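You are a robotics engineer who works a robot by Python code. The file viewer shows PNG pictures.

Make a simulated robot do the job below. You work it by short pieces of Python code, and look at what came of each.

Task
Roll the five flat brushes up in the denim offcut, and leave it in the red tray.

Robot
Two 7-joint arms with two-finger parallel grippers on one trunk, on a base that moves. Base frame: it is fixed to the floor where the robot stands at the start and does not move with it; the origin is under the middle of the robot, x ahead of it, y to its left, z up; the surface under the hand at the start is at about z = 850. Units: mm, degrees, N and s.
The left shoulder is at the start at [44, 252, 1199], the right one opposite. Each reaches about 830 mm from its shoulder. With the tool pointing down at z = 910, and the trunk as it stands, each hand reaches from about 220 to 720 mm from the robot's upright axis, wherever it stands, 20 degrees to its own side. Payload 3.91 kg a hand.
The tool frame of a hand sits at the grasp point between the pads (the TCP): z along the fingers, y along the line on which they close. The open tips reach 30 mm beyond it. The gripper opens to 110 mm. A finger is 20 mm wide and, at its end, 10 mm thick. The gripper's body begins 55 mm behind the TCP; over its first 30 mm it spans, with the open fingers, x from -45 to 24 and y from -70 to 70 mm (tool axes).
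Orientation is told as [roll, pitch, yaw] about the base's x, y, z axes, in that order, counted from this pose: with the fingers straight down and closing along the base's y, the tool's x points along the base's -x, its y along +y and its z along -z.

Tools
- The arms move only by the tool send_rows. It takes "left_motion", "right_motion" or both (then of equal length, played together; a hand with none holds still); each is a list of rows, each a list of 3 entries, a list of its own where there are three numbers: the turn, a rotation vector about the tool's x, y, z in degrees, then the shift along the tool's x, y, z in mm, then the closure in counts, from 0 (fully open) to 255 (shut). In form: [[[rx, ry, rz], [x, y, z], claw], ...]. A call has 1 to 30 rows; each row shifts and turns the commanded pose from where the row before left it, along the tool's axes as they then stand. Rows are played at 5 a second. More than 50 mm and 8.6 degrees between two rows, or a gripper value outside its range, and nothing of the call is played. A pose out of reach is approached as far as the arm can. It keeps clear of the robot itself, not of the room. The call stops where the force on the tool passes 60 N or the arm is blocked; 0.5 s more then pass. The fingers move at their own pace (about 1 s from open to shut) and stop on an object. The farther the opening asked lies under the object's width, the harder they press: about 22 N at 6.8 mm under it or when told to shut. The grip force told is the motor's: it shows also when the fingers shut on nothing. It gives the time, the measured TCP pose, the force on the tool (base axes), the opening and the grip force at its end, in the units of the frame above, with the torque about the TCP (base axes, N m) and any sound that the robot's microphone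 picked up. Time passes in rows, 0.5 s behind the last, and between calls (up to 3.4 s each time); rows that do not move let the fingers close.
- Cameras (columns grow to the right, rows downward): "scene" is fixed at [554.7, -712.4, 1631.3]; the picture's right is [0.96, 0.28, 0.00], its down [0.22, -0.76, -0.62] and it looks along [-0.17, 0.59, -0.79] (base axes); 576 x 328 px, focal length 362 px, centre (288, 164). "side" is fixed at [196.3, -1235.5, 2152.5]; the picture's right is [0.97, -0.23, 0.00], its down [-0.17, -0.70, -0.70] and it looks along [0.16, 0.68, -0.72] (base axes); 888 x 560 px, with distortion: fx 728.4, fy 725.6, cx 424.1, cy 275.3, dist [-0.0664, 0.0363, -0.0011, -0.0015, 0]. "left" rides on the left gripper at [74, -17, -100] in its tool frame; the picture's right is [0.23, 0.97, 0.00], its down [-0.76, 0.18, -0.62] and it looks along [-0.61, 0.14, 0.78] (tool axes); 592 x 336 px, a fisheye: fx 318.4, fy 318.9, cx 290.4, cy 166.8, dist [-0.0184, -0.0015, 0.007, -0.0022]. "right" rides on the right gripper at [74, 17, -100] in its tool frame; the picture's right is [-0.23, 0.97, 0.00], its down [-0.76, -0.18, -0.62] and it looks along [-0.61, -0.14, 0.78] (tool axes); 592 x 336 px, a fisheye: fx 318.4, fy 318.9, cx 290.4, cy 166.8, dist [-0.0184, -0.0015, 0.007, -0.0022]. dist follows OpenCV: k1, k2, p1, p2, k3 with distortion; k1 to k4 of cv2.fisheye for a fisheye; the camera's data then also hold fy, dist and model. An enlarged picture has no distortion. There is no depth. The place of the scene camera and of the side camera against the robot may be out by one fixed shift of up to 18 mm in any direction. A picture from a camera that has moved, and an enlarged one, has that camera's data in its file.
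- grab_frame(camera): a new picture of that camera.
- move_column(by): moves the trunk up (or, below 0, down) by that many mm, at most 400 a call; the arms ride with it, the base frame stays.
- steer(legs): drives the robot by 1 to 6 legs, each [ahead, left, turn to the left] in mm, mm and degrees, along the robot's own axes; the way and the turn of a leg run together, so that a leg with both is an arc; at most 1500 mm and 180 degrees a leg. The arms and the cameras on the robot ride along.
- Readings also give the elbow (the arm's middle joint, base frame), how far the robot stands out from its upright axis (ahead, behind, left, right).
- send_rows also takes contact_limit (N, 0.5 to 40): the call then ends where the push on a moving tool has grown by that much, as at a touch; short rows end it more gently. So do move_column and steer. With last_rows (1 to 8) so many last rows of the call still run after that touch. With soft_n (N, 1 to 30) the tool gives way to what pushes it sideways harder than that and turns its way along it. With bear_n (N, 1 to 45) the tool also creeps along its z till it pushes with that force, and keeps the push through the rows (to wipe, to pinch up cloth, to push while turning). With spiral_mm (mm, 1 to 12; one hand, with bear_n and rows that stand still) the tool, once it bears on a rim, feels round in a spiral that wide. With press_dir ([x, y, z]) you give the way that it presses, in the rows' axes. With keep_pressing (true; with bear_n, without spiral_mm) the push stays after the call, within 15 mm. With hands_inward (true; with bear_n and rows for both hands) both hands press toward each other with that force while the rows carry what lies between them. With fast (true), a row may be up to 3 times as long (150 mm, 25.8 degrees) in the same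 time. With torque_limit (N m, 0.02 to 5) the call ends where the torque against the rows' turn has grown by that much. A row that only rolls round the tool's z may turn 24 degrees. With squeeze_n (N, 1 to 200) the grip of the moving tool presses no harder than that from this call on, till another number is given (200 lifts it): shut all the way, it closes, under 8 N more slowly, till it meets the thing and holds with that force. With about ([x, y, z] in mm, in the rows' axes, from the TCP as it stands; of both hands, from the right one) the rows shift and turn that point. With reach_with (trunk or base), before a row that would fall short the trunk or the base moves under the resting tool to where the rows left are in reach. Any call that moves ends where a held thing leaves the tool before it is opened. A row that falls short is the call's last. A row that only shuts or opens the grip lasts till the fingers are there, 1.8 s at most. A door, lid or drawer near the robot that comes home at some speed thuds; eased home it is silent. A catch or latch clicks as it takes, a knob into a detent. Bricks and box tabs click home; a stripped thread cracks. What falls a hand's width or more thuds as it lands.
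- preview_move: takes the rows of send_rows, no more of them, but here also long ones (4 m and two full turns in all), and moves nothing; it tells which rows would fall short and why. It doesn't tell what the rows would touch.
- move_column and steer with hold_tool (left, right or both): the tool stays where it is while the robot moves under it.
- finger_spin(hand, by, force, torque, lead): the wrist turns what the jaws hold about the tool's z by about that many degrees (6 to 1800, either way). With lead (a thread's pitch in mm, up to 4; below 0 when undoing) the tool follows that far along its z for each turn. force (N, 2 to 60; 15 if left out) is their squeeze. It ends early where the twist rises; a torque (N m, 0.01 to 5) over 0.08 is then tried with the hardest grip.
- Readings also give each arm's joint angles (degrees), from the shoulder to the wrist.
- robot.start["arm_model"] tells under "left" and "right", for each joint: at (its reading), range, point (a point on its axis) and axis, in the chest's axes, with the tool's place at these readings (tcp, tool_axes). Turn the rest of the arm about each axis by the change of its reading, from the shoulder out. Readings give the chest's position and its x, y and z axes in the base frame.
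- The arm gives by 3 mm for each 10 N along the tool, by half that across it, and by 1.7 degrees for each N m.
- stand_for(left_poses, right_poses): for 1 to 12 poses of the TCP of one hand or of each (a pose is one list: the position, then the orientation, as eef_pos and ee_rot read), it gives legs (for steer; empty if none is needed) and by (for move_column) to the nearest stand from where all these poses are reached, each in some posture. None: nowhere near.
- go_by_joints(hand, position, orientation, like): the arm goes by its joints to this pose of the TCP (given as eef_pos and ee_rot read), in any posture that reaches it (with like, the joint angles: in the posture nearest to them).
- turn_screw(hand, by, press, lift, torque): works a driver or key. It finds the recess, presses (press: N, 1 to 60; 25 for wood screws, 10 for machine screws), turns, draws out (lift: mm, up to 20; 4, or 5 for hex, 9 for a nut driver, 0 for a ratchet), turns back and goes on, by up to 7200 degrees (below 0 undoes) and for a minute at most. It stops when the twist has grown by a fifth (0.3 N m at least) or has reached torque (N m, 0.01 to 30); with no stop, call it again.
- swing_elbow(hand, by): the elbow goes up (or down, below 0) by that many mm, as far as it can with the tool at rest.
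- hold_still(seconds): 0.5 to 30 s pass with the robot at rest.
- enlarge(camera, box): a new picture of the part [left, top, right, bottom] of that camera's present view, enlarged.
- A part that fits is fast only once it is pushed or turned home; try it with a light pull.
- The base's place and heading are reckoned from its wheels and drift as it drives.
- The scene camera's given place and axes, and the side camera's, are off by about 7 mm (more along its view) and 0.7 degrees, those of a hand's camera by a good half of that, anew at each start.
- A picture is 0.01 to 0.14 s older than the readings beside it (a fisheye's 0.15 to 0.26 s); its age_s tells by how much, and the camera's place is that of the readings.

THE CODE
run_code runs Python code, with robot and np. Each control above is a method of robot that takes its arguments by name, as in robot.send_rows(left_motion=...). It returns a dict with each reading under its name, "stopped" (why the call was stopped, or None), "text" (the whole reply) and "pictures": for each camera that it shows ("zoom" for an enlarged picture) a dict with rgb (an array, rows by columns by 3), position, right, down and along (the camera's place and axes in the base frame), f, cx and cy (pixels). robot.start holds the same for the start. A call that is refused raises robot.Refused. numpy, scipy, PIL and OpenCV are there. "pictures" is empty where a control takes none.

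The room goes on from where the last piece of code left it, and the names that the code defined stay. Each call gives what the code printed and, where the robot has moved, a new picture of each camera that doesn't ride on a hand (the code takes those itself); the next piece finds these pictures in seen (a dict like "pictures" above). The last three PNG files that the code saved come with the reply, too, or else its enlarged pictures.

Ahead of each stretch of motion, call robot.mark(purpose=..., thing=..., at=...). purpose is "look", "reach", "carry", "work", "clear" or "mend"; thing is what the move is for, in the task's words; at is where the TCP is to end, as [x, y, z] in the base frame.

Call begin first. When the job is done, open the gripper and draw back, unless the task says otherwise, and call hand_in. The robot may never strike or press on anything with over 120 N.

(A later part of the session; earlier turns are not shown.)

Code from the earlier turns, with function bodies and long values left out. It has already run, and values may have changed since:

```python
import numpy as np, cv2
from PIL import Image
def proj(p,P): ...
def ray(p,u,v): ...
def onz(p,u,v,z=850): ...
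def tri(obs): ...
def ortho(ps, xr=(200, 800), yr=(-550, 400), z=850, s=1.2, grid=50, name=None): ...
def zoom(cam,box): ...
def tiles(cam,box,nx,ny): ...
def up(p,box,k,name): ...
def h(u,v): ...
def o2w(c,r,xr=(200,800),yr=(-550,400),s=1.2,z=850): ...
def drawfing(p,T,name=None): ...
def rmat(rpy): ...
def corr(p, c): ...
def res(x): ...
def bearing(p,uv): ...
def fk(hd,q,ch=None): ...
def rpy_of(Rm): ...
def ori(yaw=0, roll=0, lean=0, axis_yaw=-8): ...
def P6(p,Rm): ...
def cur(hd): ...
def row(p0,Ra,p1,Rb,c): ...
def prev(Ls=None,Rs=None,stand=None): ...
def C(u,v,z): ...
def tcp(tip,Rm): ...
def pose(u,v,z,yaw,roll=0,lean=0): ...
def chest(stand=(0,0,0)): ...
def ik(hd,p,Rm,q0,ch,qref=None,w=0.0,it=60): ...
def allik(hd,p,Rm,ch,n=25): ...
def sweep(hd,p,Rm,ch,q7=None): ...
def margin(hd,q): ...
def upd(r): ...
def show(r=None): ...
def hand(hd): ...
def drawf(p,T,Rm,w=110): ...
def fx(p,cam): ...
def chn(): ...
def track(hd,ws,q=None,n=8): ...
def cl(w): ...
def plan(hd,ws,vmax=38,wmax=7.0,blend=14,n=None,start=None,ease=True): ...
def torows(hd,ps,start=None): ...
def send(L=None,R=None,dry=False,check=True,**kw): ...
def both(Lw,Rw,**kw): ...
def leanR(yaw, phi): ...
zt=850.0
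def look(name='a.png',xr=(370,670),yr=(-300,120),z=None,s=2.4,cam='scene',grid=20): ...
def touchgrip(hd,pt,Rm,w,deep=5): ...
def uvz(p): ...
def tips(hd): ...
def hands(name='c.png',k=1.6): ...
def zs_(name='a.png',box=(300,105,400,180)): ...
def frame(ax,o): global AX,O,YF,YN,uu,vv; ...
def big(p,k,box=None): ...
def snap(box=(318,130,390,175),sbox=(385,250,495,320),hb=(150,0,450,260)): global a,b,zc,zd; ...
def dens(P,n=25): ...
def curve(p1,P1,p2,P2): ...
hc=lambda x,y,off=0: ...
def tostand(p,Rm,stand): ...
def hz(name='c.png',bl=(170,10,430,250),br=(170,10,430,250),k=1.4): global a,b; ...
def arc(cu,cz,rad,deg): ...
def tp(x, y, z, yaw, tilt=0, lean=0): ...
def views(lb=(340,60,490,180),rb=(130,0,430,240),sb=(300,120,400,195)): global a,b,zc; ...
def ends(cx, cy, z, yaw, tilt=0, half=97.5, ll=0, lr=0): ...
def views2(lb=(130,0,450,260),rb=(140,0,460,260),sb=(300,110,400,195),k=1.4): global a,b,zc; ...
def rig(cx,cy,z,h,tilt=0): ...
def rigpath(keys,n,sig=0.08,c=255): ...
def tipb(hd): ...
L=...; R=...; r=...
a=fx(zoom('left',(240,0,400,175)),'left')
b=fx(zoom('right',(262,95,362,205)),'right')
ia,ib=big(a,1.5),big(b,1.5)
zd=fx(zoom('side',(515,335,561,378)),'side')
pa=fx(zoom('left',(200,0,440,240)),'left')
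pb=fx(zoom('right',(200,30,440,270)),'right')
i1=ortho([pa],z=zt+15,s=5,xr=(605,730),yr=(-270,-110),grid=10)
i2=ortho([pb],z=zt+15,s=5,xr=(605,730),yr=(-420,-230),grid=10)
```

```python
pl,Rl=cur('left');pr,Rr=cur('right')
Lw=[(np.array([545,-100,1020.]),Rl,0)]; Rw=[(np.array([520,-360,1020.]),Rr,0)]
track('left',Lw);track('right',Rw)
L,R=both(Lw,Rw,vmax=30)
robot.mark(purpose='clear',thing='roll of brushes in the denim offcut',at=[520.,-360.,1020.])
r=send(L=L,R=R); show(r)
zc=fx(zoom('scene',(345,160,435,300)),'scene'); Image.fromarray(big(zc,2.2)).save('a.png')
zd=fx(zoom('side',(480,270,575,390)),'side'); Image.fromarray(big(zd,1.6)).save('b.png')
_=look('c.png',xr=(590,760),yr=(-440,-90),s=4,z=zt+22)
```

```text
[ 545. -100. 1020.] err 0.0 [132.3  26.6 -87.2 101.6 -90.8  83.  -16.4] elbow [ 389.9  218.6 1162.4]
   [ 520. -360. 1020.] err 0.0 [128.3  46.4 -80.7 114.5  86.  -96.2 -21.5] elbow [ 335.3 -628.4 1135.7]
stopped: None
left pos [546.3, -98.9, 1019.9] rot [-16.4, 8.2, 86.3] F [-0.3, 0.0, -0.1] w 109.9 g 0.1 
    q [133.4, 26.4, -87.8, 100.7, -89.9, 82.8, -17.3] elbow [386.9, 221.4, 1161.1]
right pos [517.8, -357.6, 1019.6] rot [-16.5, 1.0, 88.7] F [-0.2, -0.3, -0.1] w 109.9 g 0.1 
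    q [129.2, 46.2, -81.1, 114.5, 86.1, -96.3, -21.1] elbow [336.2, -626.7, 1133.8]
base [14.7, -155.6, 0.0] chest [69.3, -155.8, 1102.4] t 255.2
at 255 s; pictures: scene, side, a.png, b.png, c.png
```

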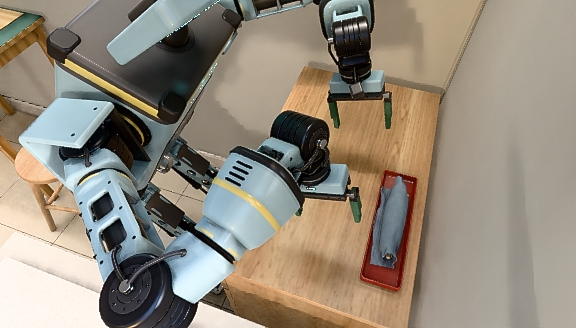

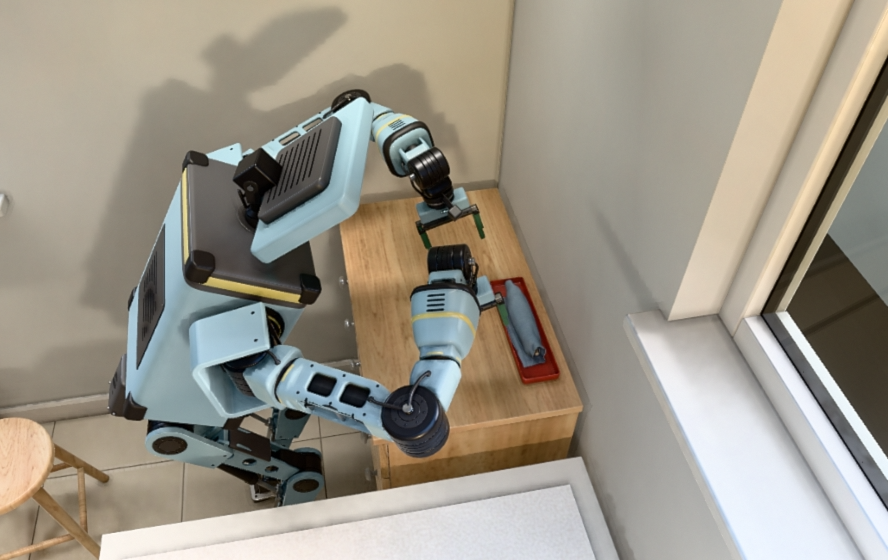

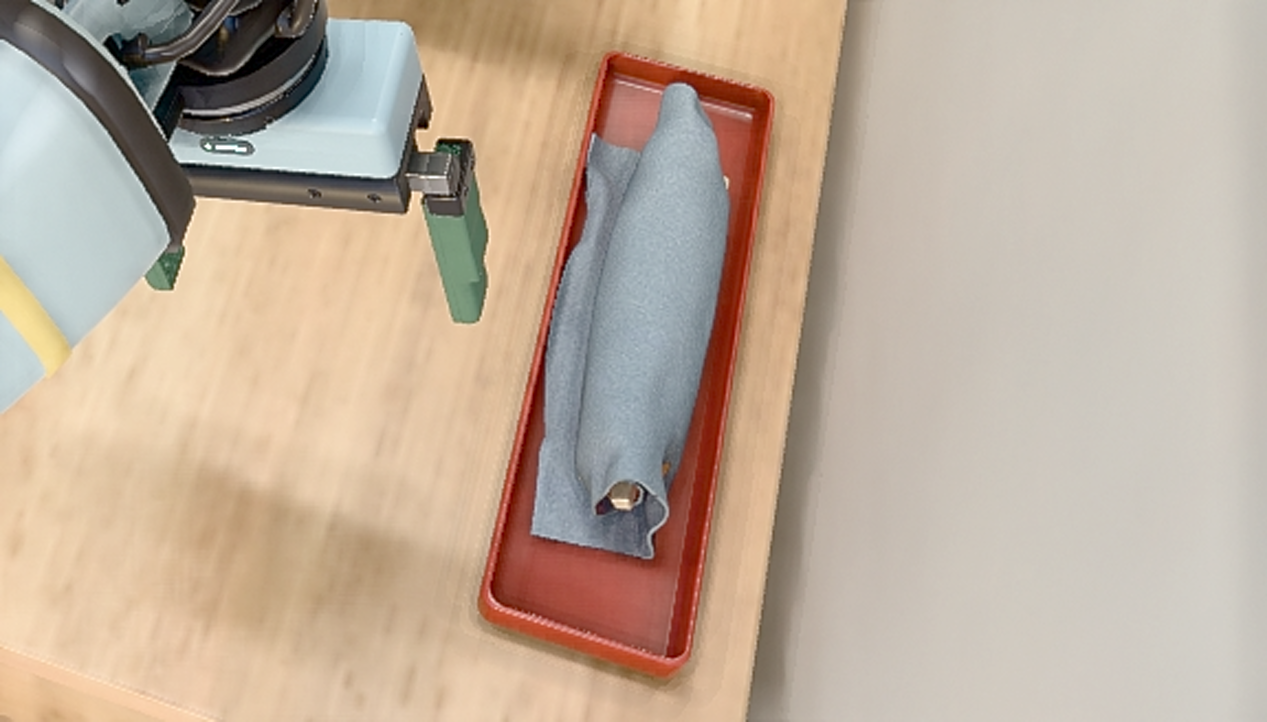

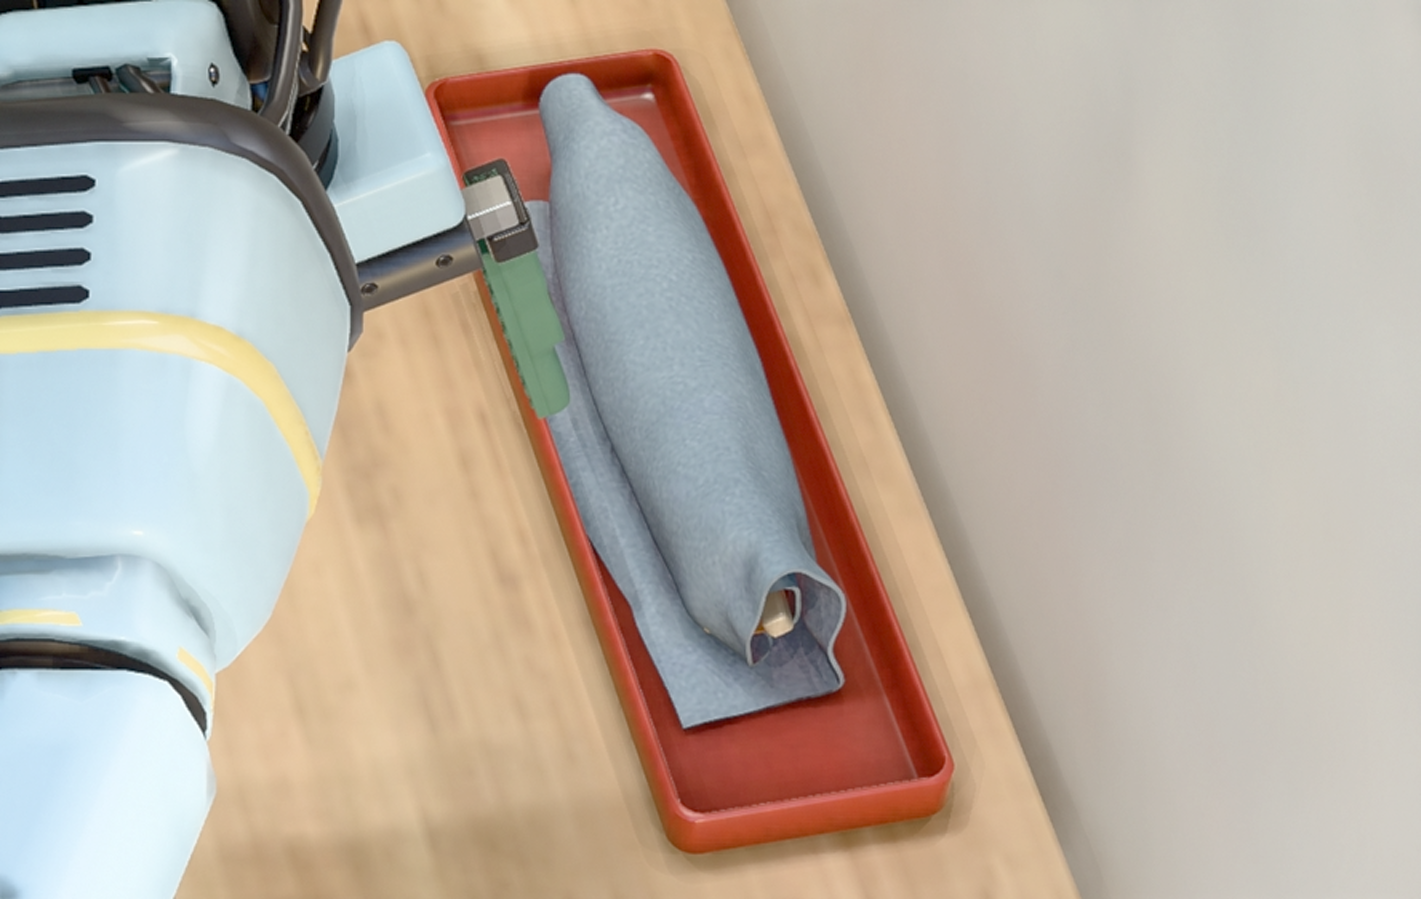

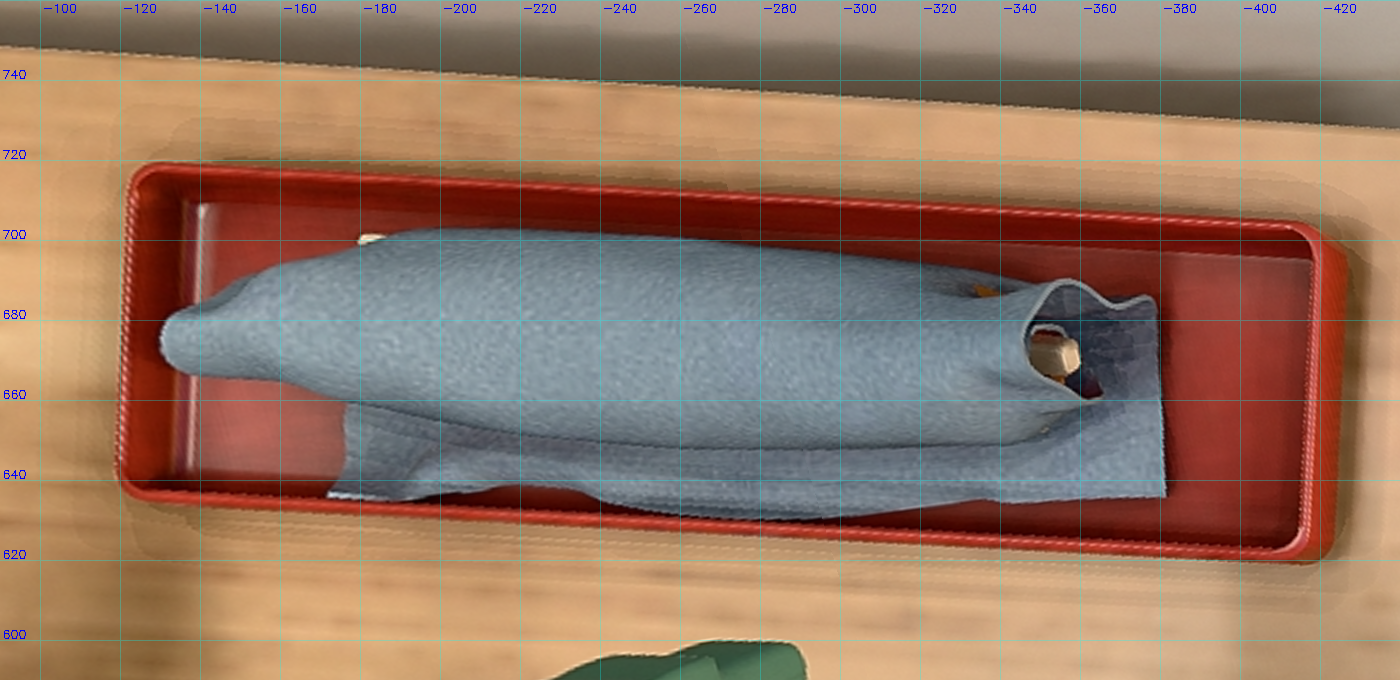

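```python
z0=zc['rgb'].astype(float)
r=upd(robot.hold_still(seconds=5)); print(r['stopped'])
zc=fx(zoom('scene',(345,160,435,300)),'scene'); Image.fromarray(big(zc,2.2)).save('a.png')
print(np.abs(zc['rgb'].astype(float)-z0).mean())
_=look('c.png',xr=(590,760),yr=(-440,-90),s=4,z=zt+22)
```

```text
None
2.350318639905149
at 260 s; pictures: scene, side, a.png, c.png
```

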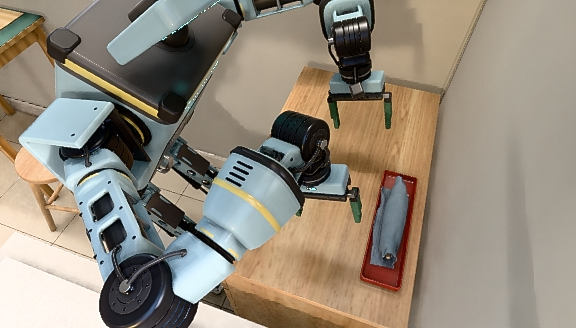

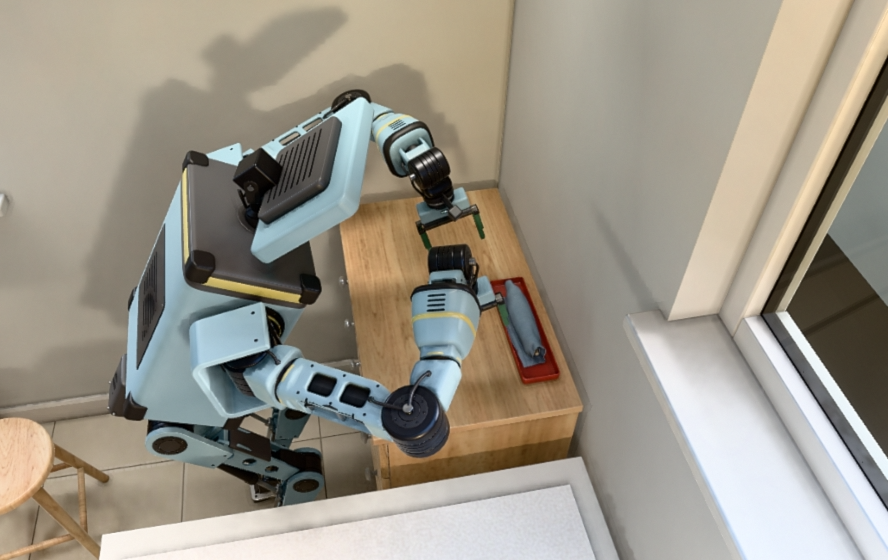

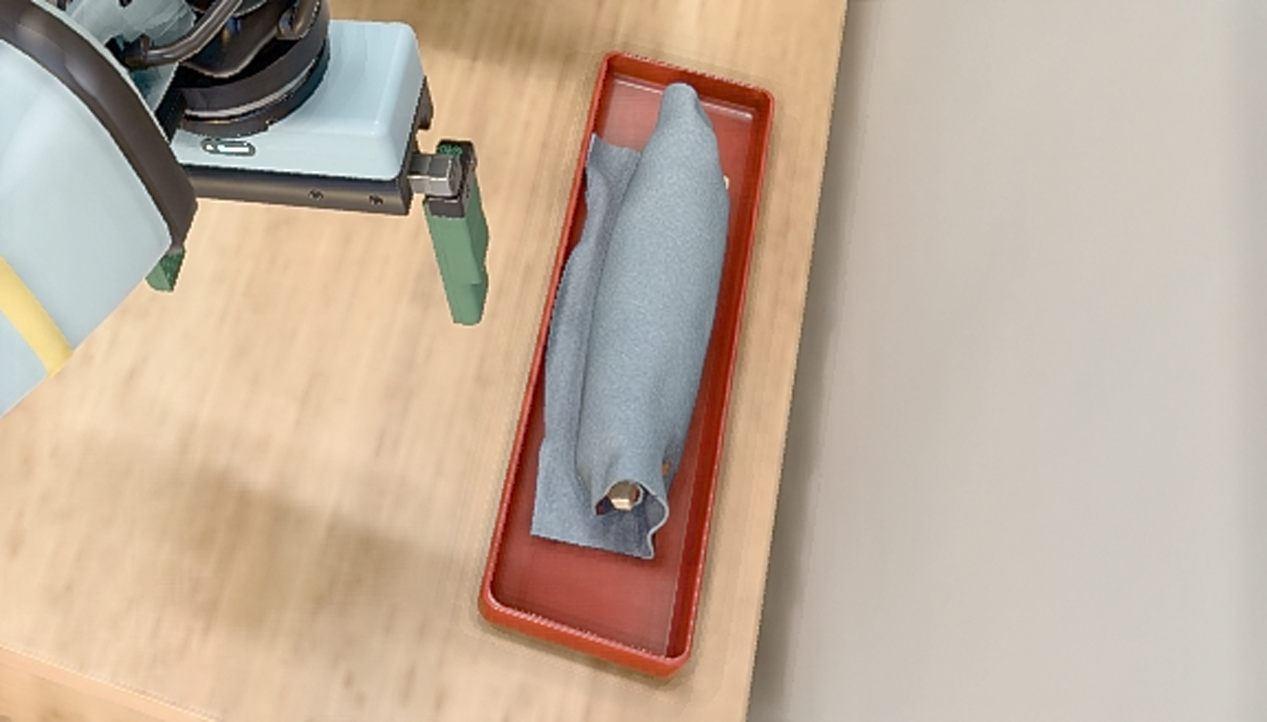

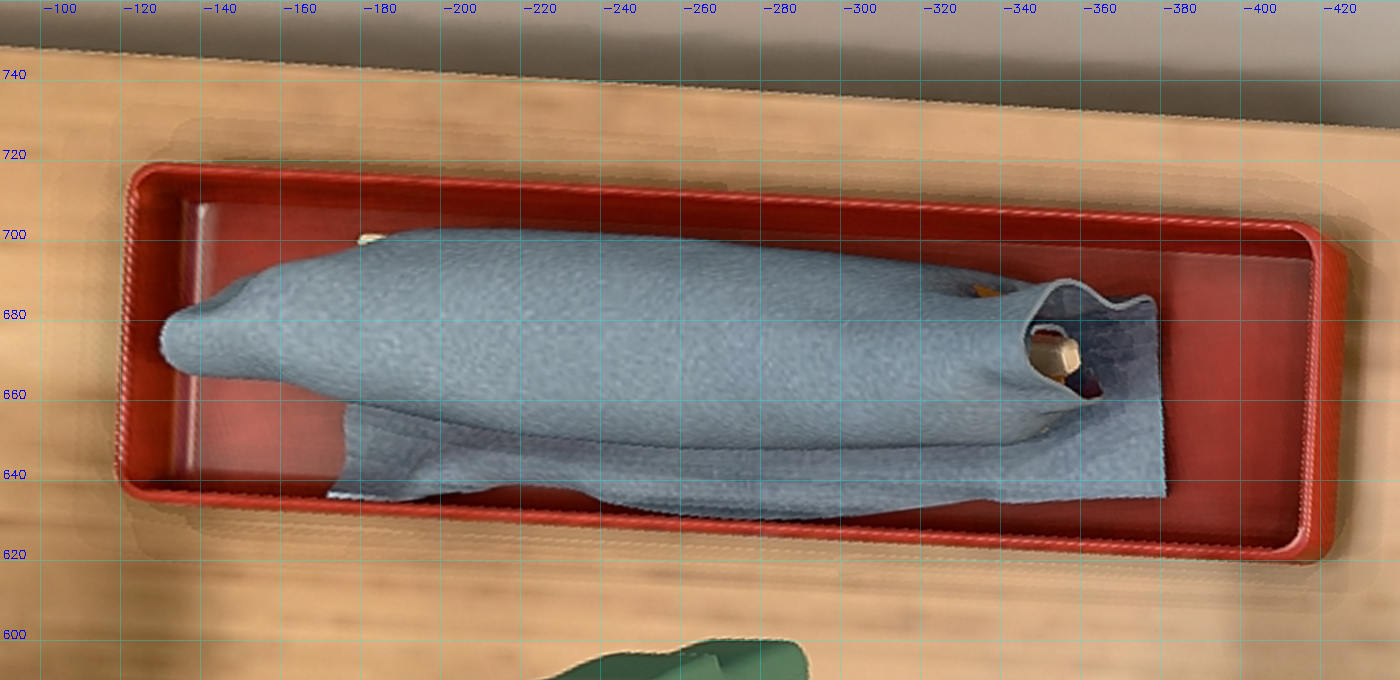

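Request:
hand_in()

```text
Handed in.
```

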